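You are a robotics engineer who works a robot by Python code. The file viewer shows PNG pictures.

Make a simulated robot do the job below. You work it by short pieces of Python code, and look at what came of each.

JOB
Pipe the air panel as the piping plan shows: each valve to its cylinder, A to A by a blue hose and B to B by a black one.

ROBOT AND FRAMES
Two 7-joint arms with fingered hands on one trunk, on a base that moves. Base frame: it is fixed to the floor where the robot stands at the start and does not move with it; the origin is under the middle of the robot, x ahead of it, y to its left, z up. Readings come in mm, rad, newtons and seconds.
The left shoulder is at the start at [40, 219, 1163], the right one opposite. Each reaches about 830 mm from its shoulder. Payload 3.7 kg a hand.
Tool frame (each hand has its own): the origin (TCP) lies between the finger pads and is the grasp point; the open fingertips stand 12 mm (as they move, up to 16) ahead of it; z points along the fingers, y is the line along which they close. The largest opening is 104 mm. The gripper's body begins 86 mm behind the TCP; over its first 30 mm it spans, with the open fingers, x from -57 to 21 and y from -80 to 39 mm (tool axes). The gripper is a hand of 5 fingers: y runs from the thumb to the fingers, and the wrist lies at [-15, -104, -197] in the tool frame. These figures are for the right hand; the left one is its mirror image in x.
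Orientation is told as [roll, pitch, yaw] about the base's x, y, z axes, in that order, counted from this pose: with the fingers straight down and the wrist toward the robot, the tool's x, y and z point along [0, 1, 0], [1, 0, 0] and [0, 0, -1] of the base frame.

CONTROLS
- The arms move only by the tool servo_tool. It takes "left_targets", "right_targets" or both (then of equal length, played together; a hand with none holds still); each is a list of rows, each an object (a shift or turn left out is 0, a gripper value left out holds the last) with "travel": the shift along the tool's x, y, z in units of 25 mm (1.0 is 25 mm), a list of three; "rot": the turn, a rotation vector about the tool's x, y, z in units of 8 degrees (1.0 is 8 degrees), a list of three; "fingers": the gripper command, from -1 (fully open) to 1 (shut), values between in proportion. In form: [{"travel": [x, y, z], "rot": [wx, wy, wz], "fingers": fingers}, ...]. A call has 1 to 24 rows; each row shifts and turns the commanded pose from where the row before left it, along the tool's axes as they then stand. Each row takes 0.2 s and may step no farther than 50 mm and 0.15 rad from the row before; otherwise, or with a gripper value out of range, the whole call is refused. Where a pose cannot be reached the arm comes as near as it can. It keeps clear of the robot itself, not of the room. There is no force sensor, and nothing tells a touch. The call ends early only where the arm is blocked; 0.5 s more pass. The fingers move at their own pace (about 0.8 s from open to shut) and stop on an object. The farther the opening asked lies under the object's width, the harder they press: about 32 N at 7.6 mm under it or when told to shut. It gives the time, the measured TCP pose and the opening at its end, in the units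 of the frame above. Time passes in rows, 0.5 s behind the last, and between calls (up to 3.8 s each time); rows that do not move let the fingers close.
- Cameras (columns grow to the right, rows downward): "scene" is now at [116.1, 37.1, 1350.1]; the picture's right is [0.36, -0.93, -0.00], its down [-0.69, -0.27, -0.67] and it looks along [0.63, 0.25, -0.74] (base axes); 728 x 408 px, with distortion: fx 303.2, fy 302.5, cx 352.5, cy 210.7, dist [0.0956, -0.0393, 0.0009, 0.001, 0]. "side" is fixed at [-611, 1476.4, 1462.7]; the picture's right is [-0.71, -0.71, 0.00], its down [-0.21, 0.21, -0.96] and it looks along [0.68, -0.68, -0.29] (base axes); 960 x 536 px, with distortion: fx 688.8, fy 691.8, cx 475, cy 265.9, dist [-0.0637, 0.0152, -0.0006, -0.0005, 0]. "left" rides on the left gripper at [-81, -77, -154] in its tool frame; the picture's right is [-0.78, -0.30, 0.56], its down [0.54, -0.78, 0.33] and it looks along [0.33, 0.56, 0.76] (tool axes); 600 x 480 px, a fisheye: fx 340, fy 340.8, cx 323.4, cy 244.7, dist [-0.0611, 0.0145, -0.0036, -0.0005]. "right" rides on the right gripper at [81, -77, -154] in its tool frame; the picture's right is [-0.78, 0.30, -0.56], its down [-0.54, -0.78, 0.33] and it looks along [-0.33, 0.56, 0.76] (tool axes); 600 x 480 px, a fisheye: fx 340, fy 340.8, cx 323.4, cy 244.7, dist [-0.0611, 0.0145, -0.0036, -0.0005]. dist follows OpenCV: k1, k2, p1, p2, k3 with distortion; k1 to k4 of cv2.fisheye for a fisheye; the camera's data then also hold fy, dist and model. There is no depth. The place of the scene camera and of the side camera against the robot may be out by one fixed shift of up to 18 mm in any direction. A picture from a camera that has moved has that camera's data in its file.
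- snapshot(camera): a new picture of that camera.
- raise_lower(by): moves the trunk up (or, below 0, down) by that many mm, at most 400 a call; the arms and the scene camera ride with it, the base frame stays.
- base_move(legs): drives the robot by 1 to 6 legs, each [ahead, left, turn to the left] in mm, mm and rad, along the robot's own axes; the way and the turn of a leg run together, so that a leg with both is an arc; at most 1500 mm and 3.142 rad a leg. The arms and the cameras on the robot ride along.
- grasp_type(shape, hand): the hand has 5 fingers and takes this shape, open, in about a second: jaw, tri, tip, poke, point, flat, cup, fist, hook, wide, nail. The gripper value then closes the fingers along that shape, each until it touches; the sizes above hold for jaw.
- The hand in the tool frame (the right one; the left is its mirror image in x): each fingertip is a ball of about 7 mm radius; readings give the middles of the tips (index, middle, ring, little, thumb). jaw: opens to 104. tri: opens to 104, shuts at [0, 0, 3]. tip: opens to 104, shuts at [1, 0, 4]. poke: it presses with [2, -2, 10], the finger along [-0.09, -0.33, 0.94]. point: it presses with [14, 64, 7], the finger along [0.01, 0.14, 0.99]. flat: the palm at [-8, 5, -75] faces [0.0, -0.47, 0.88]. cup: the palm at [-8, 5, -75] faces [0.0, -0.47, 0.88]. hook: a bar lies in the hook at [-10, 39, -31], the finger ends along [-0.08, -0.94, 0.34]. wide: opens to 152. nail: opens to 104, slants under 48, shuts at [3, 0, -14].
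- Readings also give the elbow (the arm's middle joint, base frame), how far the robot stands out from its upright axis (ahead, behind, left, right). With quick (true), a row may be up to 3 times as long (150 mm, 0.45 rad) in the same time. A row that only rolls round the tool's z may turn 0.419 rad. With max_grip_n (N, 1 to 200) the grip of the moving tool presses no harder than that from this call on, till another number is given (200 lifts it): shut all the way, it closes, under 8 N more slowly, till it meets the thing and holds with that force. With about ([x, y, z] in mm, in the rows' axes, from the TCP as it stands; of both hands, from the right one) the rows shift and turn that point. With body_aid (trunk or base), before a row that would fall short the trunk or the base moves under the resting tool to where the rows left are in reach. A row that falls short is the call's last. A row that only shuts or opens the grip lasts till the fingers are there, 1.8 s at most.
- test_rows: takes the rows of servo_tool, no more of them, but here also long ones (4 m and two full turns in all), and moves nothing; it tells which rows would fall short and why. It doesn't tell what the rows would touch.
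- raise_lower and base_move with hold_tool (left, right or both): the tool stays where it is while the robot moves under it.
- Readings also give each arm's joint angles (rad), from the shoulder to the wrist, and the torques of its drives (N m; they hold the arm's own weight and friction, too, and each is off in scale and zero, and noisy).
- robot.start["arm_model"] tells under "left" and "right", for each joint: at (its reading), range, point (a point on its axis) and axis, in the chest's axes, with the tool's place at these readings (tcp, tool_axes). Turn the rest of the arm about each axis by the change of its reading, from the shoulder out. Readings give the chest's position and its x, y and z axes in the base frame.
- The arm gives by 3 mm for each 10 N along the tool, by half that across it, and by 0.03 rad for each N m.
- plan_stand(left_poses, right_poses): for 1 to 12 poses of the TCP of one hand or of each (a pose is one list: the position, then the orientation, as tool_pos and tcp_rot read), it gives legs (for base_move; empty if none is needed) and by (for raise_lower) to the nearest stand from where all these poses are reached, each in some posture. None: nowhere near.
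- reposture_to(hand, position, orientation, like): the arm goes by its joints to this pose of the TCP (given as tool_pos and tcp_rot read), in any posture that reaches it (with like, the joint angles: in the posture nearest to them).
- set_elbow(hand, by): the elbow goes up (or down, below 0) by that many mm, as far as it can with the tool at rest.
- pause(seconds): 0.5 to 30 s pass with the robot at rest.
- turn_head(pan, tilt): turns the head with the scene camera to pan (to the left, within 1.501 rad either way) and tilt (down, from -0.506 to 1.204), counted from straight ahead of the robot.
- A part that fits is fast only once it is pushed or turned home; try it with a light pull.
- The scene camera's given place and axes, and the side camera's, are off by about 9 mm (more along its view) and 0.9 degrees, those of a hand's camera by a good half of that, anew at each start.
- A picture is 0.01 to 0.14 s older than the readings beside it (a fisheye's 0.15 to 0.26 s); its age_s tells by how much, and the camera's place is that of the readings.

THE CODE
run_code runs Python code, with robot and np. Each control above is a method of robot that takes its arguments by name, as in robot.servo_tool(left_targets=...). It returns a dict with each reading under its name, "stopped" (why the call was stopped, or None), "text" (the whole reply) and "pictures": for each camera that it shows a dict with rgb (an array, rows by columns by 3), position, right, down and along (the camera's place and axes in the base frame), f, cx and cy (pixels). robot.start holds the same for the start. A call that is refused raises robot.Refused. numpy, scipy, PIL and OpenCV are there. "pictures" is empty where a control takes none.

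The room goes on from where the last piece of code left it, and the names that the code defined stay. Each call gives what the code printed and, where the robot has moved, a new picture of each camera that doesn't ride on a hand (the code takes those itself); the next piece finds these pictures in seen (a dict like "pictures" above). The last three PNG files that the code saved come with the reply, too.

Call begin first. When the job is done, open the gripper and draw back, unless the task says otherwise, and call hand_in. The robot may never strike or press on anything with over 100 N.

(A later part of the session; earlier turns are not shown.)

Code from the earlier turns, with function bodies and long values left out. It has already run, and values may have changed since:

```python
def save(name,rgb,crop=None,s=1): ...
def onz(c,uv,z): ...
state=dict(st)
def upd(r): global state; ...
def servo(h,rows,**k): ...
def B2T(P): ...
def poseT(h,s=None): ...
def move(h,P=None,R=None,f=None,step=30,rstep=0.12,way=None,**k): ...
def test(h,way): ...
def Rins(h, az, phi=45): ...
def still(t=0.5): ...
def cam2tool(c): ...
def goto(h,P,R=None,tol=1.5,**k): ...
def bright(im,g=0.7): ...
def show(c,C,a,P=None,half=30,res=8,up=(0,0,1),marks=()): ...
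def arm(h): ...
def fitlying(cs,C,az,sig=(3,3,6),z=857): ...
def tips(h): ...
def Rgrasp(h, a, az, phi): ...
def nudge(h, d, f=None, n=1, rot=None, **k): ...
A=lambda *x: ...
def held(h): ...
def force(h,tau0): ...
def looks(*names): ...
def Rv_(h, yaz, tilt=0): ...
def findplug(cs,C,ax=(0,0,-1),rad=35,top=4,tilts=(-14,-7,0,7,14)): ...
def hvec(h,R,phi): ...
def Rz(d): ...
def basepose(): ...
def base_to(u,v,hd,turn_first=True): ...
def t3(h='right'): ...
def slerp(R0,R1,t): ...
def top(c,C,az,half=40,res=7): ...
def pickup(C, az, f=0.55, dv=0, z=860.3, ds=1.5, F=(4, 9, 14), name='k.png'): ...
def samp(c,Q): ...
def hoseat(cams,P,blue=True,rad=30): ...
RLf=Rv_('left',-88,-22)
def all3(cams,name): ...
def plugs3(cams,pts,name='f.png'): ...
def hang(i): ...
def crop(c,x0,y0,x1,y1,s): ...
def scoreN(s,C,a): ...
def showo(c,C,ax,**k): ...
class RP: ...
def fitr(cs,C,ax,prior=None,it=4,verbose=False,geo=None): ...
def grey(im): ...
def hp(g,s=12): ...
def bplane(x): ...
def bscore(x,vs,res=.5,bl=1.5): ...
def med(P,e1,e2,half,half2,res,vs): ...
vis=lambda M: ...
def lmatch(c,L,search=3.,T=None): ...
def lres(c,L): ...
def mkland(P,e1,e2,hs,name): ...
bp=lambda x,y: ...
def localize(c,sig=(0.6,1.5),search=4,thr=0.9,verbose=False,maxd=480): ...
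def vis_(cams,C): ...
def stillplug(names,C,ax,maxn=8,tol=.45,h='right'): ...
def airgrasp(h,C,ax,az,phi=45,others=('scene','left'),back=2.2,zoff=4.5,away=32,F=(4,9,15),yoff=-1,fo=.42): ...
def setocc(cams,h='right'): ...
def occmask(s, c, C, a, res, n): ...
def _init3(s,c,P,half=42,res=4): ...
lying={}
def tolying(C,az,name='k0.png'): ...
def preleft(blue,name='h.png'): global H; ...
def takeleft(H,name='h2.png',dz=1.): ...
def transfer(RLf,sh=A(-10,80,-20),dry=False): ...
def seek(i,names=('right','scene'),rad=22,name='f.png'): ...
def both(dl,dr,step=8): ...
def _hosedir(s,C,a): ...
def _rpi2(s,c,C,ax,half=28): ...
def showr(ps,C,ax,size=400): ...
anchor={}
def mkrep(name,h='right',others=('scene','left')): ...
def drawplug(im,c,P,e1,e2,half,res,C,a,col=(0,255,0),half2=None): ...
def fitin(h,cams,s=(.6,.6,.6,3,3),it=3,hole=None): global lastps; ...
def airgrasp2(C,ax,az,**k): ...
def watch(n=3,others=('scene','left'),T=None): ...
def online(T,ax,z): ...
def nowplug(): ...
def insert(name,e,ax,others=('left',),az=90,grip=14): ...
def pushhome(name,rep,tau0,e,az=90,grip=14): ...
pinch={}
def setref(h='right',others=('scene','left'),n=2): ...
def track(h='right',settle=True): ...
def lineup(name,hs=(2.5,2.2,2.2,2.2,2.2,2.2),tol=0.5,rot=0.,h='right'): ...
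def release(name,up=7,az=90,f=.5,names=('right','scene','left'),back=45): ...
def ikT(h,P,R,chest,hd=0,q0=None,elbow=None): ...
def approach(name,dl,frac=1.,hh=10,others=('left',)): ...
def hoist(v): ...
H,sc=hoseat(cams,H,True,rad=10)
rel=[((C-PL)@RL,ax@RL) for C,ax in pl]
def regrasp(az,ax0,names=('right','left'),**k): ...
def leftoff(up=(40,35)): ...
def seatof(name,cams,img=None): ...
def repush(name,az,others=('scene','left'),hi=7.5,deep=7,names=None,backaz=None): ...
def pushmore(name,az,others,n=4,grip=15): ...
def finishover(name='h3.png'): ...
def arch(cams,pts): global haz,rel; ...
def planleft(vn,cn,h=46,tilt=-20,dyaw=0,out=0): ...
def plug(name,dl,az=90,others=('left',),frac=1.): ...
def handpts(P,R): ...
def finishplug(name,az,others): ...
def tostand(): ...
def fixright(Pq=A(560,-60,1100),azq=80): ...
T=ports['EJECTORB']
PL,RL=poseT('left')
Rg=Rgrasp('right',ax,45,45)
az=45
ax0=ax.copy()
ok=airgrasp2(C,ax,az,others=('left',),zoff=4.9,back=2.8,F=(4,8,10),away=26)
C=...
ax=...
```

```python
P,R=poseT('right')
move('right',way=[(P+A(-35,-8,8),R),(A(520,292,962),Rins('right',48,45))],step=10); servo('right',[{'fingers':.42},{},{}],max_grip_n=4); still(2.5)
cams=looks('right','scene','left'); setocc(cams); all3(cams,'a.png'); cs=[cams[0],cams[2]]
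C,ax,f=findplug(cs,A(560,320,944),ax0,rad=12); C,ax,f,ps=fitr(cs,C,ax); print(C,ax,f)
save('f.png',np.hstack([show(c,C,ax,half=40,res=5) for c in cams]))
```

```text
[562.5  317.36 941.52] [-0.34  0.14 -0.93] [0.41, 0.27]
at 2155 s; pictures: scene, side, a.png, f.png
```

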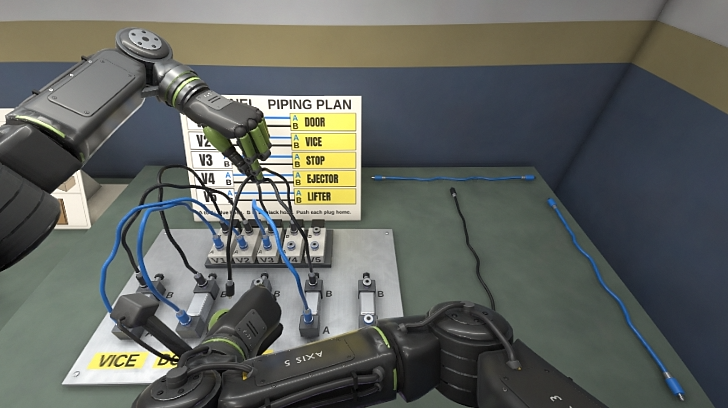

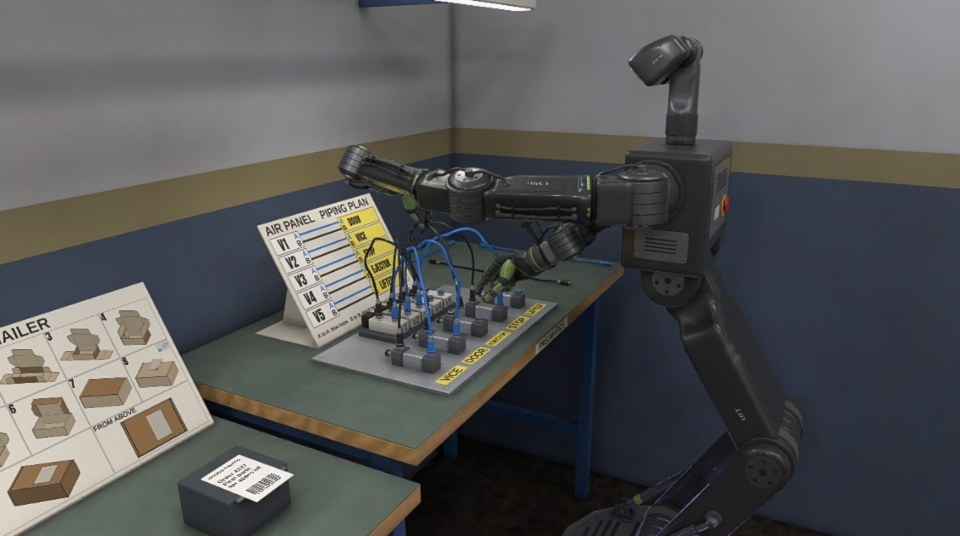

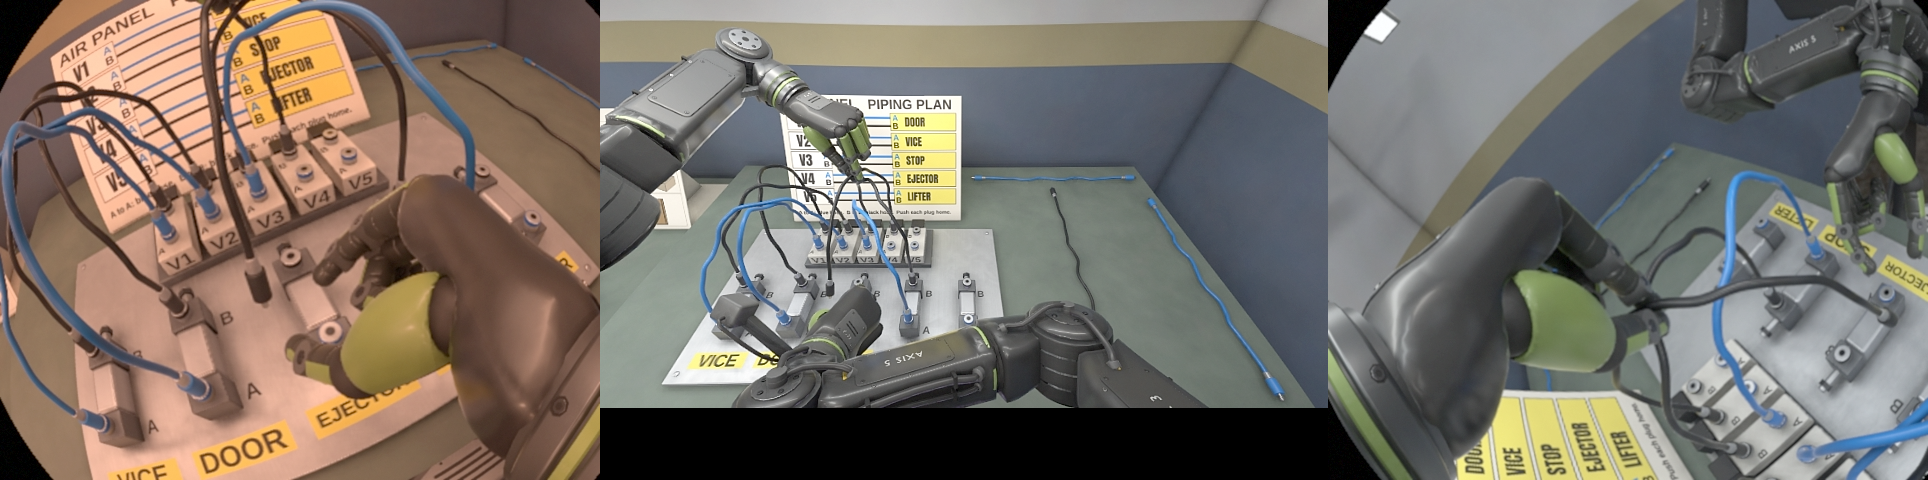

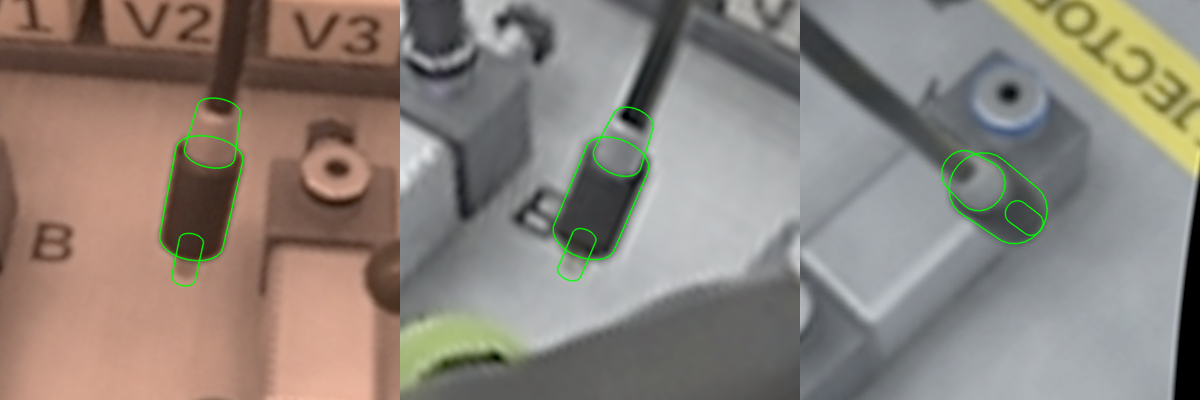

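```python
ax0=ax.copy()
ok=airgrasp2(C,ax,az,others=('left',),zoff=4.0,back=2.8,F=(4,8),away=24); print(ok)
if ok:
    anchor['right']=None
    C,ax=approach('EJECTORB',A(4,-2,0),.9,hh=8,others=('left',)); print(tips('right')[0].ravel())
    q=pinch['right'][0]; print('depth in pinch',(q[0]+q[2])*.7071)
    if (q[0]+q[2])*.7071<6: print(finishplug('EJECTORB',az,('left',)))
```

```text
near [562.63 317.5  941.24] (array([11.78, -2.36, 23.16]), 44.4, 0.3) [0.46, 0.28]
in [562.71 317.46 941.23] (array([-2.41, -1.18,  6.63]), 44.4, 0.6) [0.41, 0.31]
F 4 [  1.4  10.2   3.7  -0.2 -13.1   3.1] 9.3
F 8 [  1.3   9.3   4.5  -0.8 -13.    2.5] 6.5
held [array([-2.72, -1.48,  7.13]), 44.7, 0.7] [0.5, 0.42]
anchor 3.108092181365275
True
ref 2164.7 [-0.06  0.03 -1.  ] [array([-2.23, -1.97,  6.91]), 45.2, -1.2] [0.43, 0.34] [ 0.38 -1.9   4.31] -3.7
ref 2169.5 [-0.06  0.04 -1.  ] [array([-1.87, -2.06,  6.62]), 44.8, -1.2] [0.47, 0.4] [ 0.73 -1.98  4.01] -3.7
[  0.9   8.3   4.9   1.2 -13.2   3.1]
depth in pinch 3.335566457574281
start [-0.05  0.03 -1.  ] [array([-2.04, -2.01,  6.79]), 44.9, -0.8] [0.43] [-1.38  0.69  7.76]
2176.4 [-0.04  0.02 -1.  ] [44.6, -0.1] [0.4] off line [ 0.42 -0.84  3.29]
2177.4 [-0.03  0.02 -1.  ] [44.2, 0.8] [0.47] off line [0.77 0.21 3.13]
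2178.3 [-0.03  0.01 -1.  ] [44.7, 0.8] [0.43] off line [0.75 0.01 2.82]
2179.2 [-0.03  0.01 -1.  ] [44.7, 1.0] [0.41] off line [-0.3   0.08  2.45]
a by hand [-0.63 -0.67 -2.08] seen [ 0.05  0.93 -1.65] ax [-0.02  0.06 -1.  ] [array([-1.13, -1.95,  7.12]), 42.5, -0.8] F [-1.77 -1.54 -2.88] [  0.9   8.3   4.9   1.4 -12.7   2.6]
p0 by hand [ 0.14  1.81 -4.7 ] seen [-0.11  0.34 -3.86] ax [-0.04 -0.   -1.  ] [array([-0.91, -1.2 ,  6.19]), 46.0, 0.7] F [-1.69  2.2  -7.32] [  1.8  10.2   4.3   1.4 -12.7   2.6]
p1 by hand [-2.43  0.74 -7.64] seen [-0.08  0.14 -6.46] ax [-0.01 -0.03 -1.  ] [array([ 0.97, -0.1 ,  6.31]), 46.6, 3.4] F [ -1.12   0.67 -12.18] [  5.3   8.8   3.4   2.1 -13.6   3. ]
p2 by hand [ -0.07  -1.93 -11.99] seen [-0.09  0.07 -9.59] ax [-0.01 -0.01 -1.  ] [array([ 3.3, -1.4,  5.3]), 45.3, 2.7] F [ -0.34   1.25 -12.84] [  6.7   9.4   4.8   3.7 -13.5   3.2]
p3 by hand [  0.73   0.12 -12.5 ] seen [-0.07  0.21 -9.54] ax [-0.01  0.   -1.  ] [array([ 4.91, -1.89,  2.74]), 44.8, 2.0] F [ -1.83   0.85 -15.35] [  0.4   9.1   4.1   4.7 -13.1   2.9]
True
at 2187 s; pictures: scene, side, r.png, l.png, p.png
```

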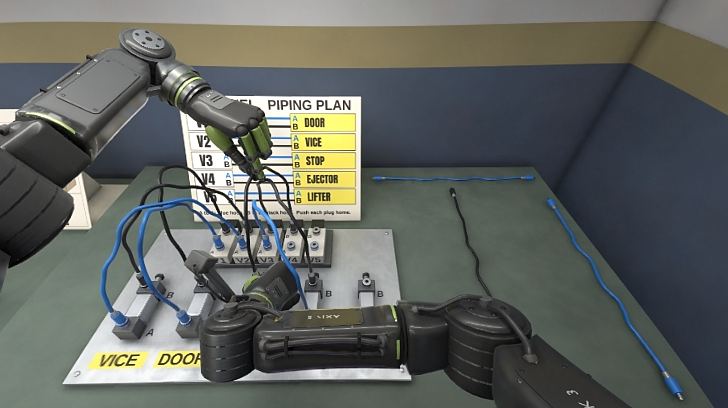

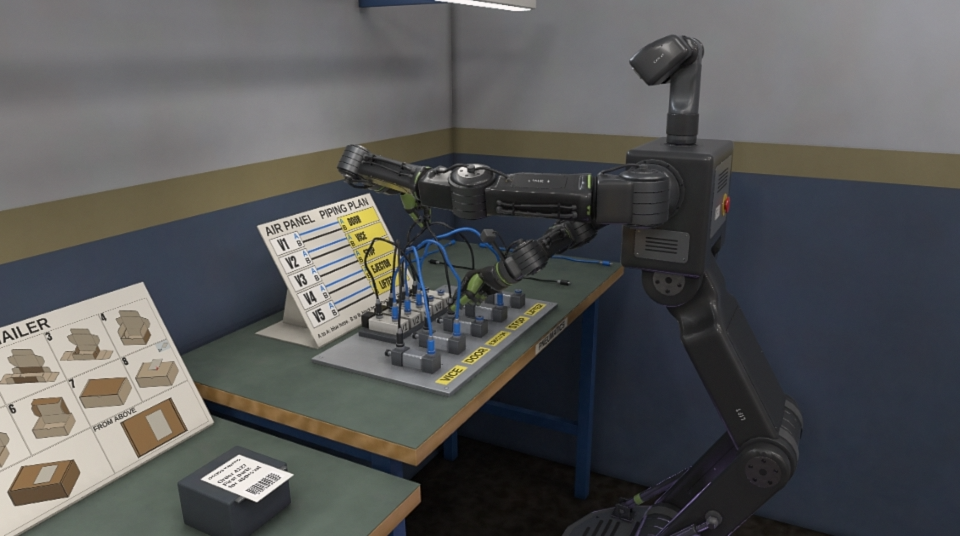

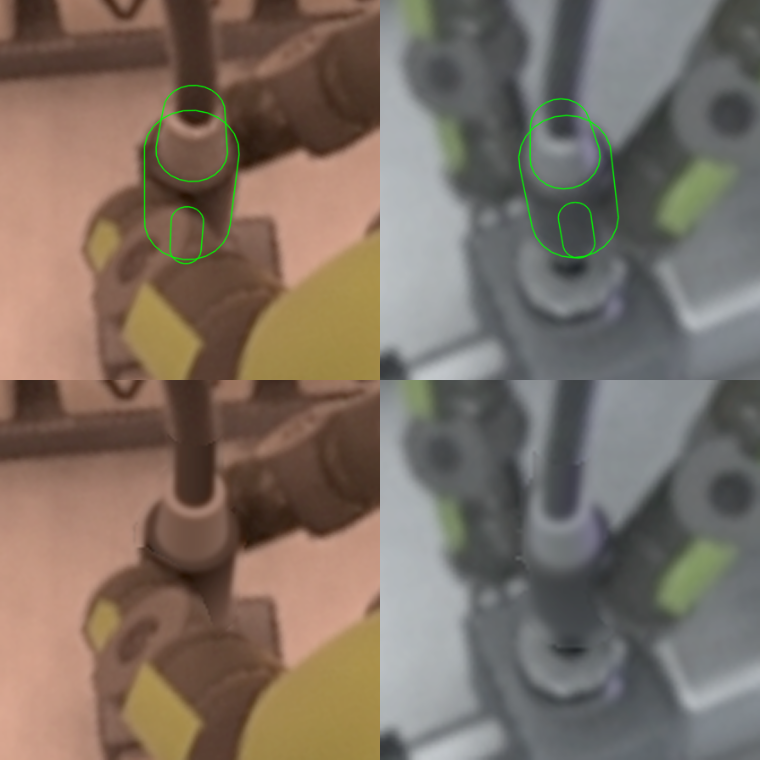

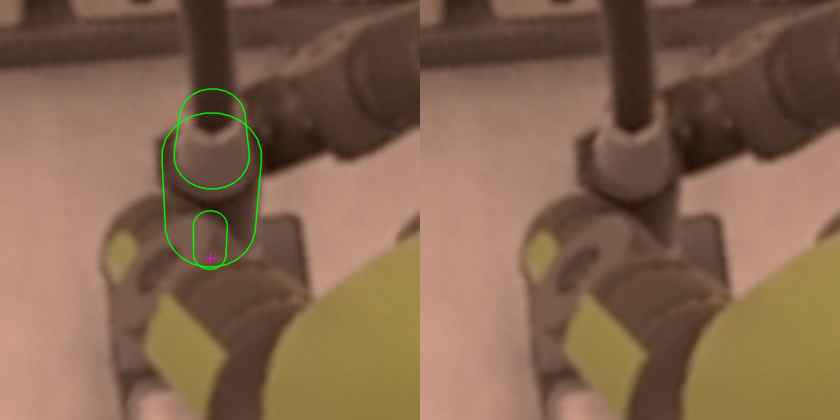

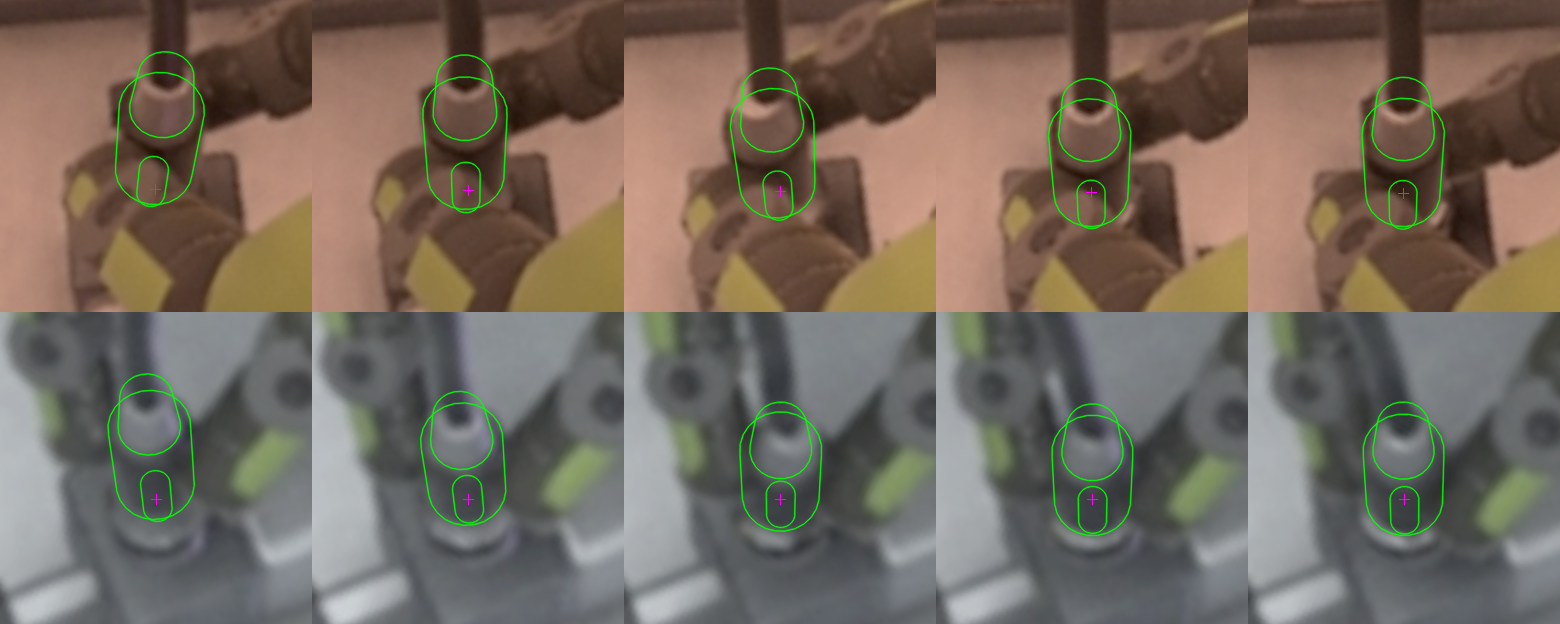

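```python
cams=release('EJECTORB',up=5,az=12,names=('right','left'))
leftoff((45,40))
move('right',way=[(A(490,285,962),Rins('right',55,44)),(A(452,228,948),Rins('right',78,42)),(A(460,120,942),Rins('right',90,40)),(A(545,55,975),Rins('right',90,45)),(A(600,-20,1075),Rins('right',88,45))],step=24); arm('right')
cams=looks('right','scene','left'); all3(cams,'a.png')
cs_=cams[1]; 
for nm,px in (('b3 near',(673,383)),('b3 far',(552,203)),('back left',(378,178)),('back right',(529,177))): print(nm,onz(cs_,np.array(px,float),856.2))
```

```text
EJECTORB seated [-0.33  0.1  10.49] [-0.02  0.   -1.  ] [0.4, 0.51]
right q [ 1.68  1.2  -1.74  2.12  1.26 -0.55  1.41] elbow [ 291.24 -388.84 1227.4 ] tcp [ 600.58  -21.43 1073.4 ] w 26.9
b3 near [ 453.55 -405.41  856.2 ]
b3 far [ 884.83 -421.5   856.2 ]
back left [997.53  27.88 856.2 ]
back right [ 999.49 -410.37  856.2 ]
at 2203 s; pictures: scene, side, s.png, a.png
```

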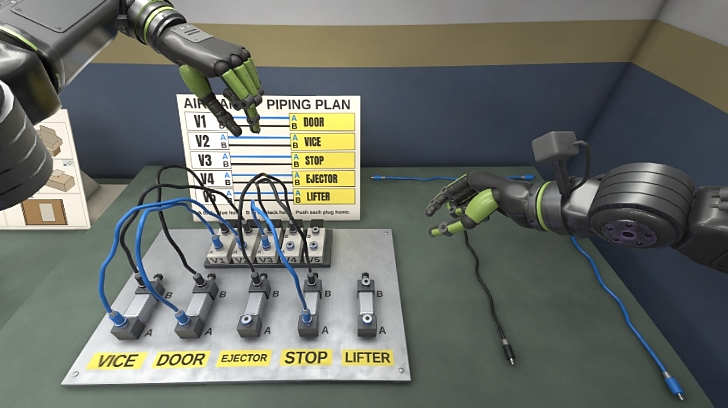

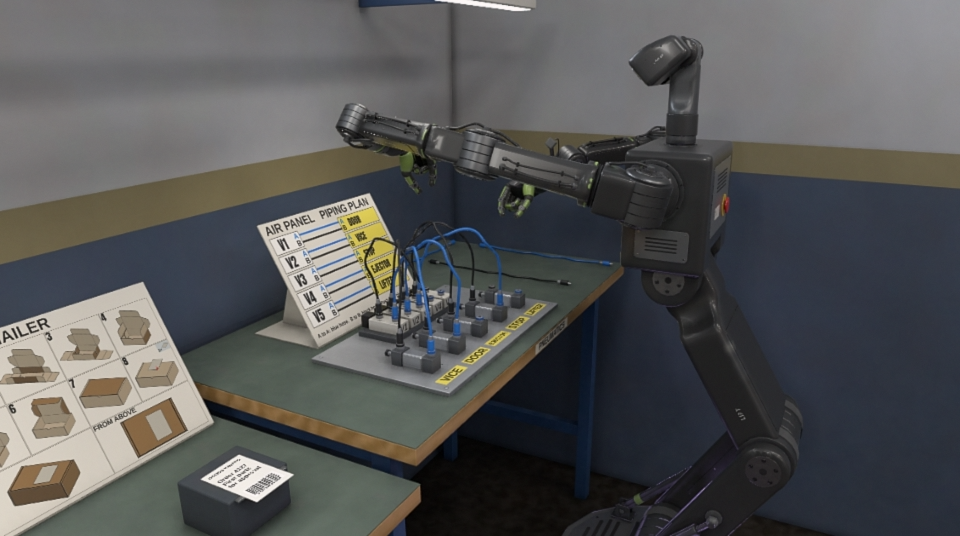

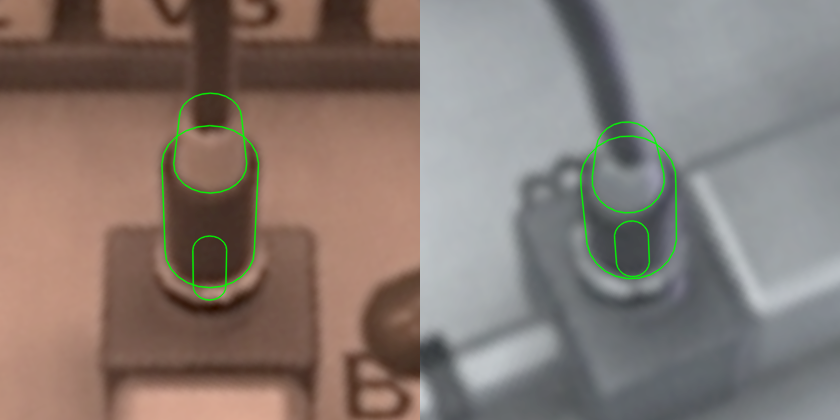

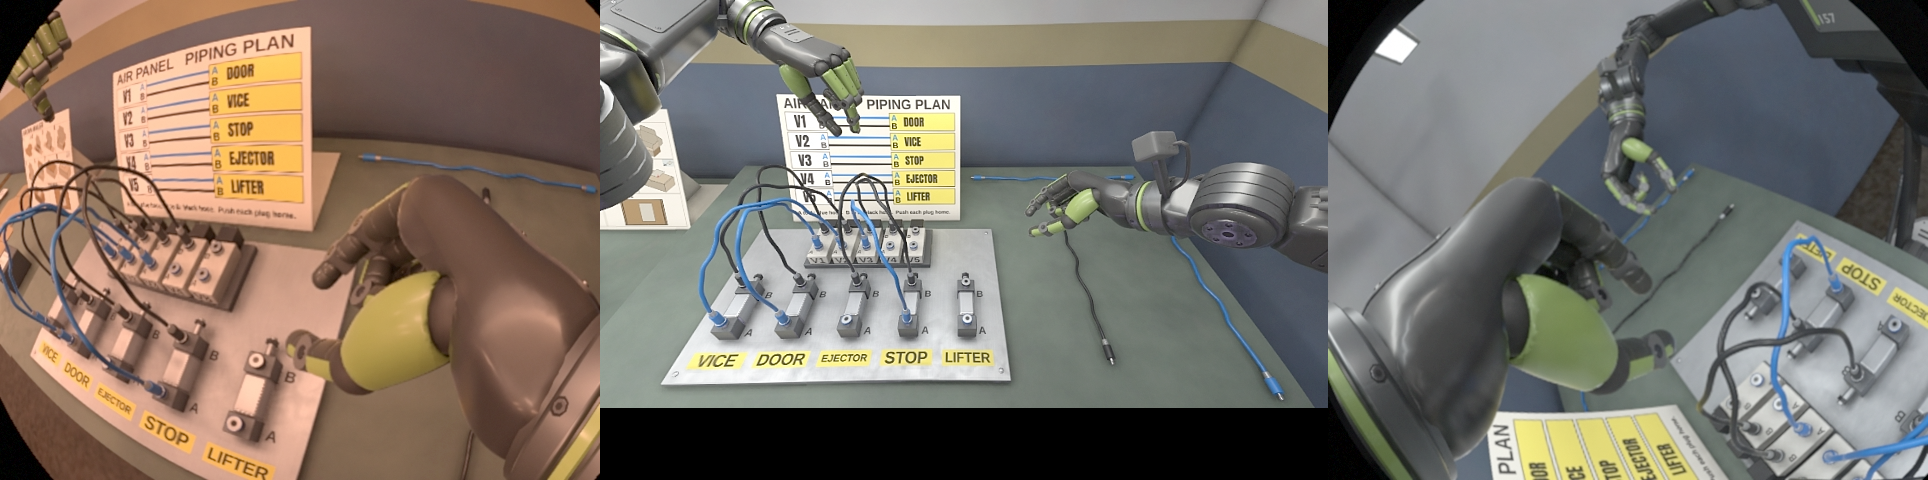

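```python
move('left',A(610,290,1300),Rv_('left',-70,-20),step=20)
upd(robot.set_elbow(hand='right',by=-140)); arm('right')
upd(robot.raise_lower(by=-45)); print(basepose())
cs_=looks('scene')[0]
# wall foot and bench edge from the head camera
Cb=A(453.5,-405.4,856.2)
for tl in (0,8,10):
    R=Rv_('right',90,tl); print(tl,handpts(A(455,-405,861),R), ikT('right',A(455,-405,861),R,basepose()[0],q0=[0.3,1.1,-0.1,1.3,1.8,-1.7,-1.6]))
```

```text
miss left [-3.17 -0.31 -0.1 ] 0.4
right q [ 0.76  1.01 -0.61  2.11  1.2  -0.99  1.18] elbow [ 294.94 -359.96 1097.2 ] tcp [ 599.92  -22.9  1074.8 ] w 26.9
(array([ 121.94,  121.46, 1172.1 ]), np.float64(-0.034594956306960946))
0 {'knuckle': array([ 449., -360.,  911.]), 'back': array([ 465., -366.,  951.]), 'back2': array([ 495., -366.,  961.]), 'wrist': array([ 470., -509., 1058.]), 'cam': array([ 374., -482., 1015.]), 'thumbbase': array([ 450., -465.,  946.])} (array([ 0.35,  1.38, -0.48,  1.19,  2.06, -1.6 , -1.91]), np.float64(0.0), array([ 200.22, -407.74, 1113.  ]))
8 {'knuckle': array([ 449., -353.,  904.]), 'back': array([ 465., -354.,  945.]), 'back2': array([ 495., -352.,  955.]), 'wrist': array([ 470., -481., 1071.]), 'cam': array([ 374., -460., 1024.]), 'thumbbase': array([ 450., -453.,  954.])} (array([ 0.24,  1.43, -0.39,  1.34,  1.96, -1.5 , -1.81]), np.float64(0.0), array([ 190.16, -410.94, 1124.85]))
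10 {'knuckle': array([ 449., -352.,  902.]), 'back': array([ 465., -351.,  943.]), 'back2': array([ 495., -349.,  953.]), 'wrist': array([ 470., -473., 1073.]), 'cam': array([ 374., -454., 1026.]), 'thumbbase': array([ 450., -449.,  955.])} (array([ 0.22,  1.44, -0.39,  1.37,  1.94, -1.47, -1.79]), np.float64(0.0), array([ 188.5 , -411.65, 1128.62]))
at 2210 s; pictures: scene, side
```

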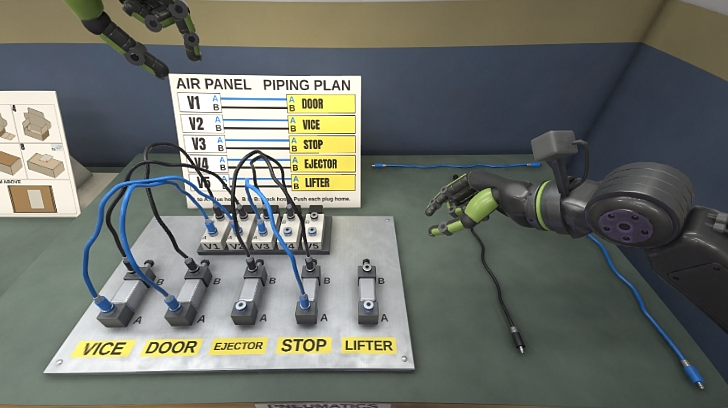

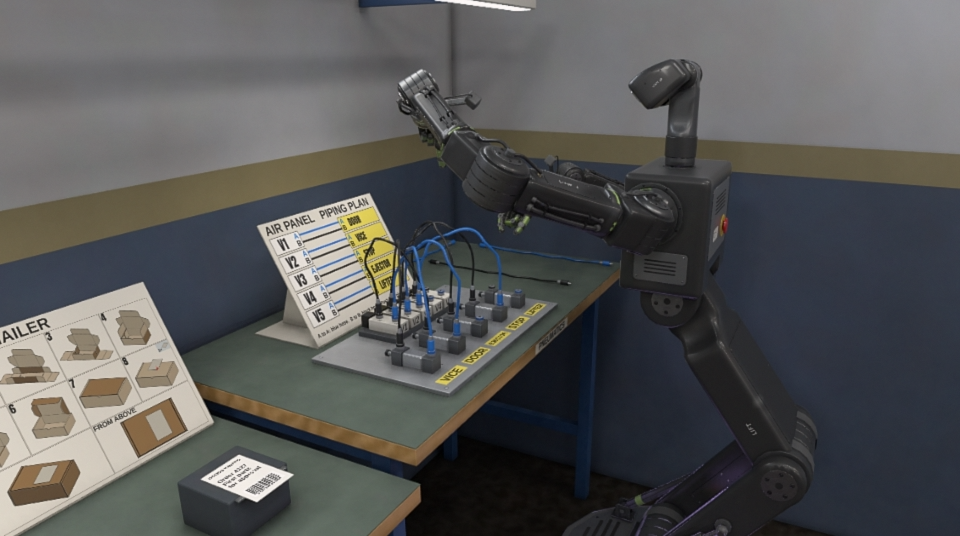

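```python
R=Rv_('right',90,10)
move('right',way=[(A(500,-250,1010),slerp(poseT('right')[1],R,.6))]); upd(robot.grasp_type(shape='tri',hand='right')); servo('right',[{'fingers':.55},{},{}],max_grip_n=4); arm('right')
move('right',A(457,-340,915),R,step=20); arm('right')
if B2T(state['right_elbow'])[2]>1100: upd(robot.set_elbow(hand='right',by=-60)); arm('right')
goto('right',A(455,-400,890),R,tol=3,step=12); arm('right')
cams=looks('right','scene'); C,az,f=fitlying(cams[:1],Cb,180,sig=(4,4,6),z=856.2); print(C,az,f)
save('k0.png',np.hstack([top(c,C,az) for c in cams])); save('k1.png',bright(cams[0]['rgb']))
```

```text
right q [ 0.5   1.43 -0.31  1.7   2.13 -1.41 -0.67] elbow [ 201.06 -409.16 1138.2 ] tcp [ 501.09 -250.03 1011.5 ] w 21.9
right q [ 0.25  1.57 -0.39  1.67  2.03 -1.4  -1.54] elbow [ 179.24 -414.52 1171.1 ] tcp [ 455.44 -339.49  915.5 ] w 21.8
right q [-0.06  1.42  0.08  1.67  1.89 -1.57 -1.48] elbow [ 178.16 -409.17 1122.9 ] tcp [ 455.54 -339.52  914.1 ] w 21.8
right q [ 0.03  1.38  0.    1.44  1.84 -1.63 -1.7 ] elbow [ 181.98 -406.57 1110.6 ] tcp [ 457.02 -400.    890.4 ] w 21.8
[ 450.45 -402.98  856.2 ] 178.07194985804716 94.32578280798243
at 2222 s; pictures: scene, side, k0.png, k1.png
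```

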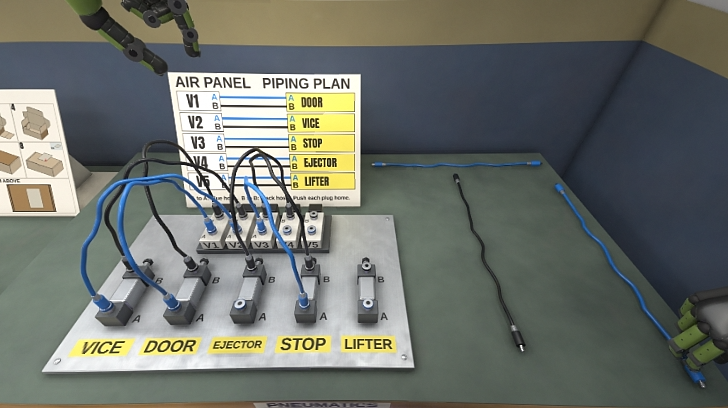

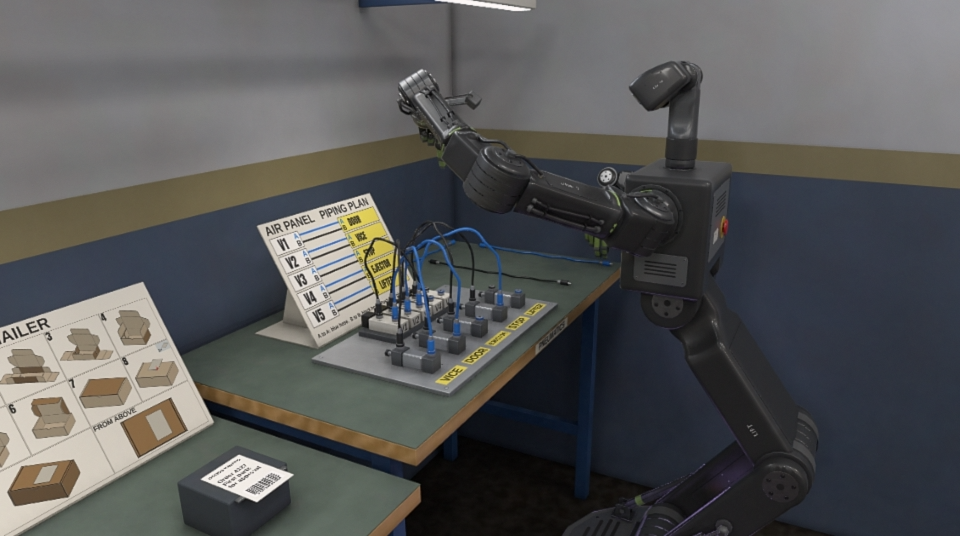

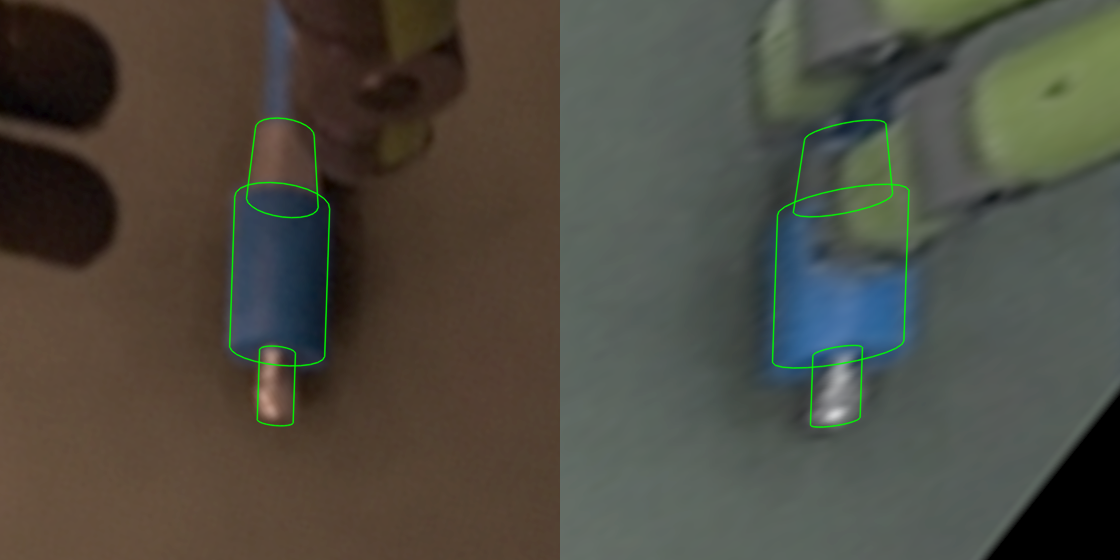

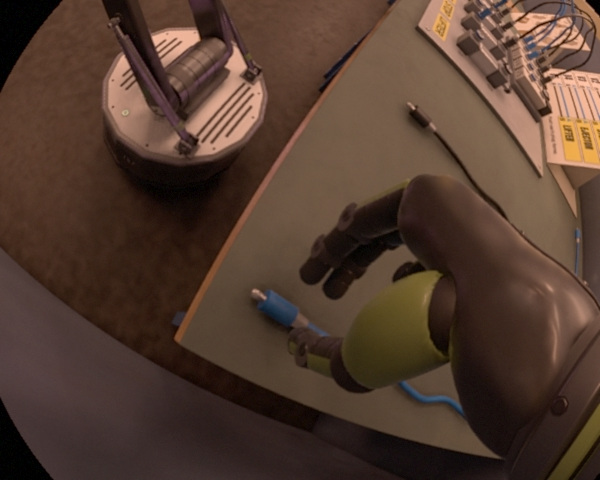

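```python
P,Rr=cam2tool(cams[0]); Pm=poseT('right')[0]; e=A(C[0]+1.5,C[1]-.5,0)-P; e[2]=872-Pm[2]; nudge('right',e,n=3)
tau0=np.array(state['right_joint torques']); nudge('right',A(0,0,863.5-poseT('right')[0][2]),n=2); print(poseT('right')[0],force('right',tau0))
for Fo in (4,7): servo('right',[{'fingers':1}],max_grip_n=Fo); print(t3())
P=poseT('right')[0]; move('right',way=[(P+A(0,8,2),R),(P+A(4,110,2),Rv_('right',86,6))],step=9); print(t3(),poseT('right')[0])
nudge('right',A(0,0,-2),n=1); servo('right',[{'fingers':.5},{},{}],max_grip_n=4); nudge('right',A(0,0,42),n=3)
cams=looks('right','scene'); C,az,f=fitlying(cams[:1],A(P[0]+3,P[1]+110,856.2),175,sig=(4,4,8),z=856.2); print(C,az,f); lying['b3']=(C,az)
save('k0.png',np.hstack([top(c,C,az) for c in cams]))
```

```text
[ 452.32 -404.42  864.7 ] [ 3.1  -0.21 -5.99]
[  9.4  12.    3.5  -7.9  10.1   4.2  -0.6 -11.3   3. ]
[  7.9  11.2   4.7  -8.8   9.9   4.2  -0.6 -11.3   3. ]
[  7.9  11.2   4.7  -8.8   9.9   4.2  -0.6 -11.3   3. ] [ 456.74 -294.19  867.5 ]
[ 454.28 -295.46  856.2 ] 162.84695732438863 86.01023431110366
at 2233 s; pictures: scene, side, k0.png
```

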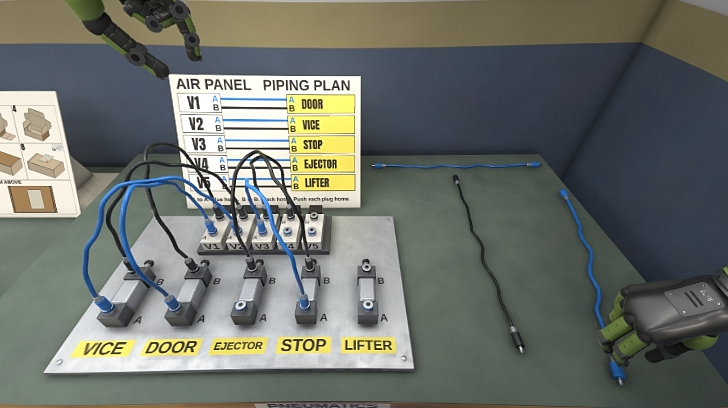

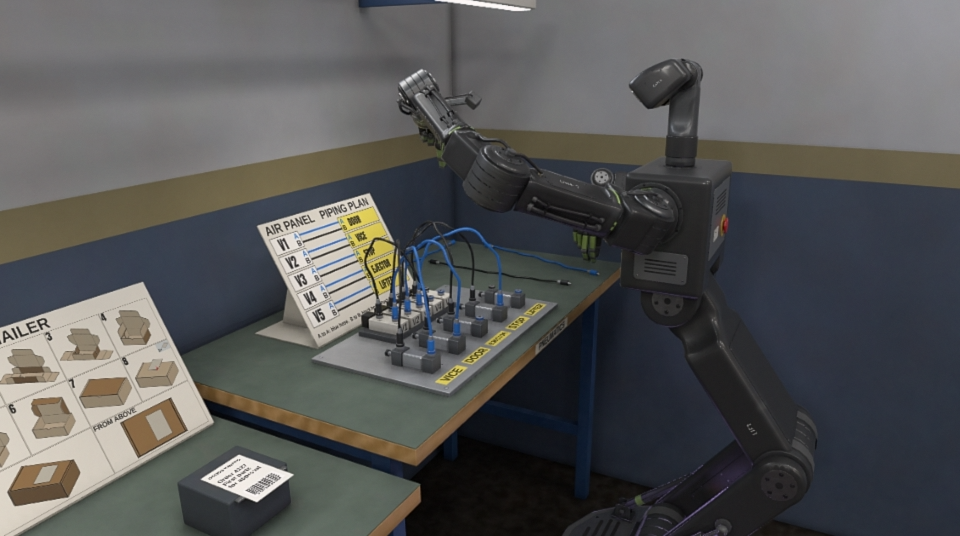

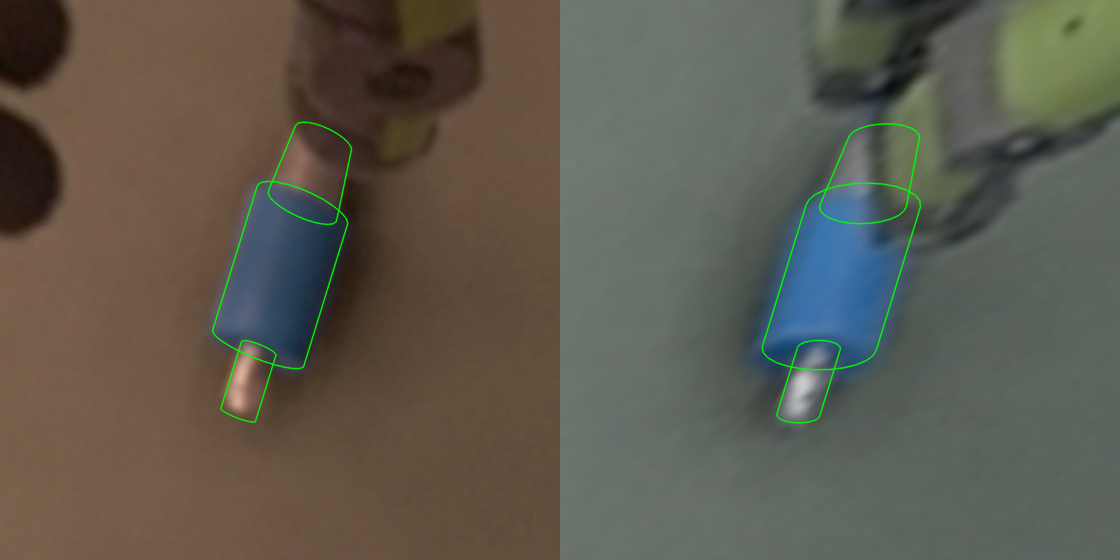

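```python
nudge('right',A(0,0,20),n=2); base_to(130,200,0); arm('right')
goto('right',A(C[0],C[1],905),Rv_('right',az-90,0),tol=3,f=.55); arm('right')
pickup(C,az,f=.55)
if held('right')>19 and hoist(-315):
    upd(robot.set_elbow(hand='right',by=-65)); arm('right'); preleft(True)
```

```text
base (array([ 128.8 ,  199.98, 1172.3 ]), np.float64(0.025221455343466127)) [549.0, 337.0, 525.0, 592.0]
right q [-0.13  1.37  0.19  1.79  1.91 -1.52 -1.31] elbow [ 183.07 -331.51 1111.3 ] tcp [ 461.8  -213.02  927.7 ] w 27.0
right q [-0.28  1.22  0.47  1.52  1.87 -1.62 -1.41] elbow [ 154.06 -321.07 1069.7 ] tcp [ 454.44 -294.22  906.8 ] w 23.4
plug [ 454.24 -295.48  856.2 ] 163.01442790169259 95.40730357374078 cam-tool [ 0.16 -0.24 -0.28]
down [ 454.42 -294.95  862.3 ] [  9.4  17.7   4.   -8.8  18.9   4.3  -0.3 -20.7   2.7] [ 0.37 -0.93 -5.88]
4 [  8.2  10.    4.   -9.7  10.3   3.7   0.4 -17.4   4. ] 8.1
9 [  8.6   7.5   2.9  -7.9   8.8   4.1   0.2 -15.8   3.7] 4.2
14 [  8.1   7.1   3.3  -7.9   8.8   4.1   0.2 -15.8   3.7] 3.0
up [  7.8   7.1   5.3  -9.6   7.9   3.3  -0.6 -14.5   3. ] 4.1
[  8.1   7.2   4.1  -9.6   7.9   3.3  -0.4 -15.2   2.9]
right q [ 1.51  0.92 -0.41  1.55  1.51 -1.11  1.53] elbow [ 365.53 -266.93 1177.6 ] tcp [ 659.26  -69.59 1450.9 ] w 4.0
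right q [ 1.42  0.7  -0.09  1.55  1.28 -1.35  1.49] elbow [ 411.81 -221.58 1154.6 ] tcp [ 659.6   -69.17 1450.7 ] w 4.0
left q [ 1.85  0.11 -1.45  1.59  0.83 -1.04  2.4 ] elbow [ 475.13  435.31 1262.7 ] tcp [ 654.99   -6.27 1228.3 ] w 33.1
[ 672.08  -69.06 1230.  ] [array([113.5,   0. ,  -0.1]), array([86.4,  0. , -0. ])]
[ 670.81  -70.66 1230.  ] [array([124.7,   0. ,  -0.1]), array([86.7,  0. , -0.1])]
[ 670.36  -70.47 1230.  ] [array([120.6,   0. ,  -0.1]), array([86.2,  0. , -0. ])]
at 2271 s; pictures: scene, side, k.png, h.png
```

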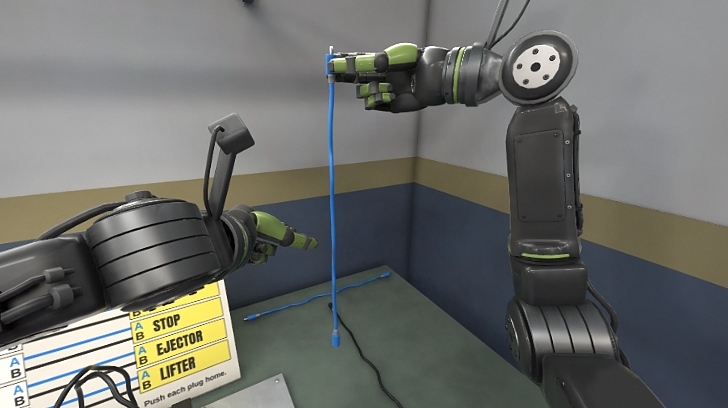

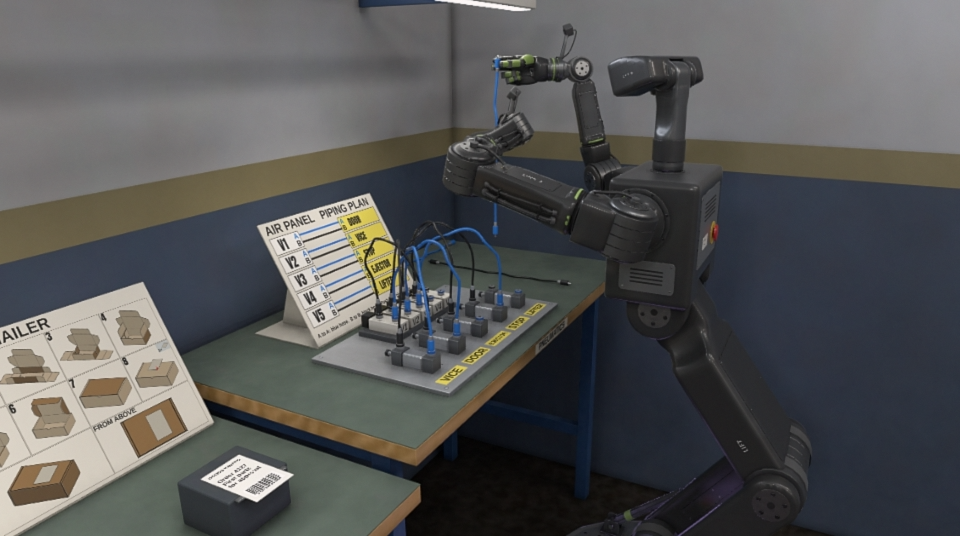

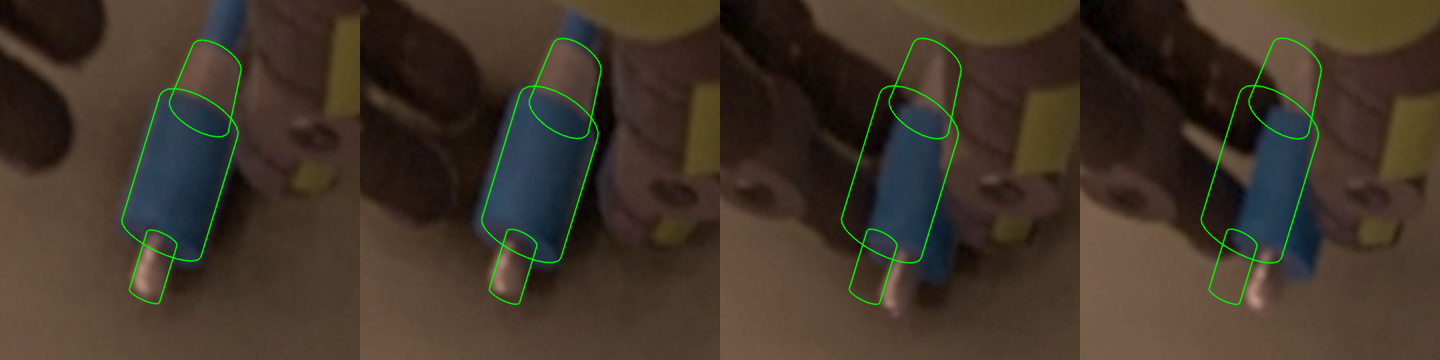

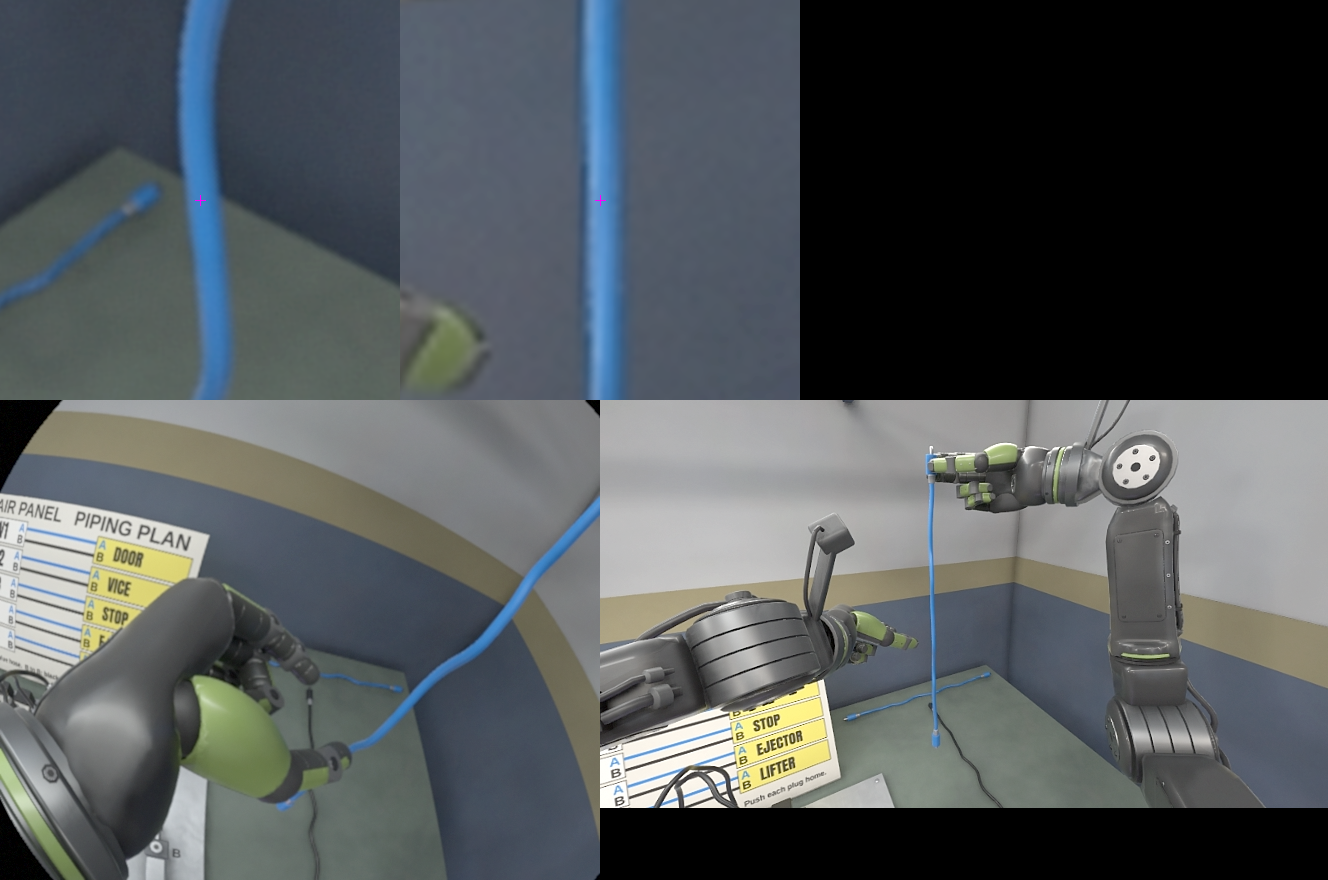

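```python
takeleft(H,dz=0.); okd=transfer(RLf,dry=True); print(okd)
```

```text
[-1.4  4.7  3.7  1.2 -3.4  3.8] 0.0
left q [ 1.9  -0.1  -1.51  1.31  0.87 -0.96  2.4 ] elbow [ 463.64  364.89 1274.6 ] tcp [ 672.18  -70.09 1230.1 ] w 0.0
every row is in reach
every row is in reach
True
at 2278 s; pictures: scene, side, h2.png
```

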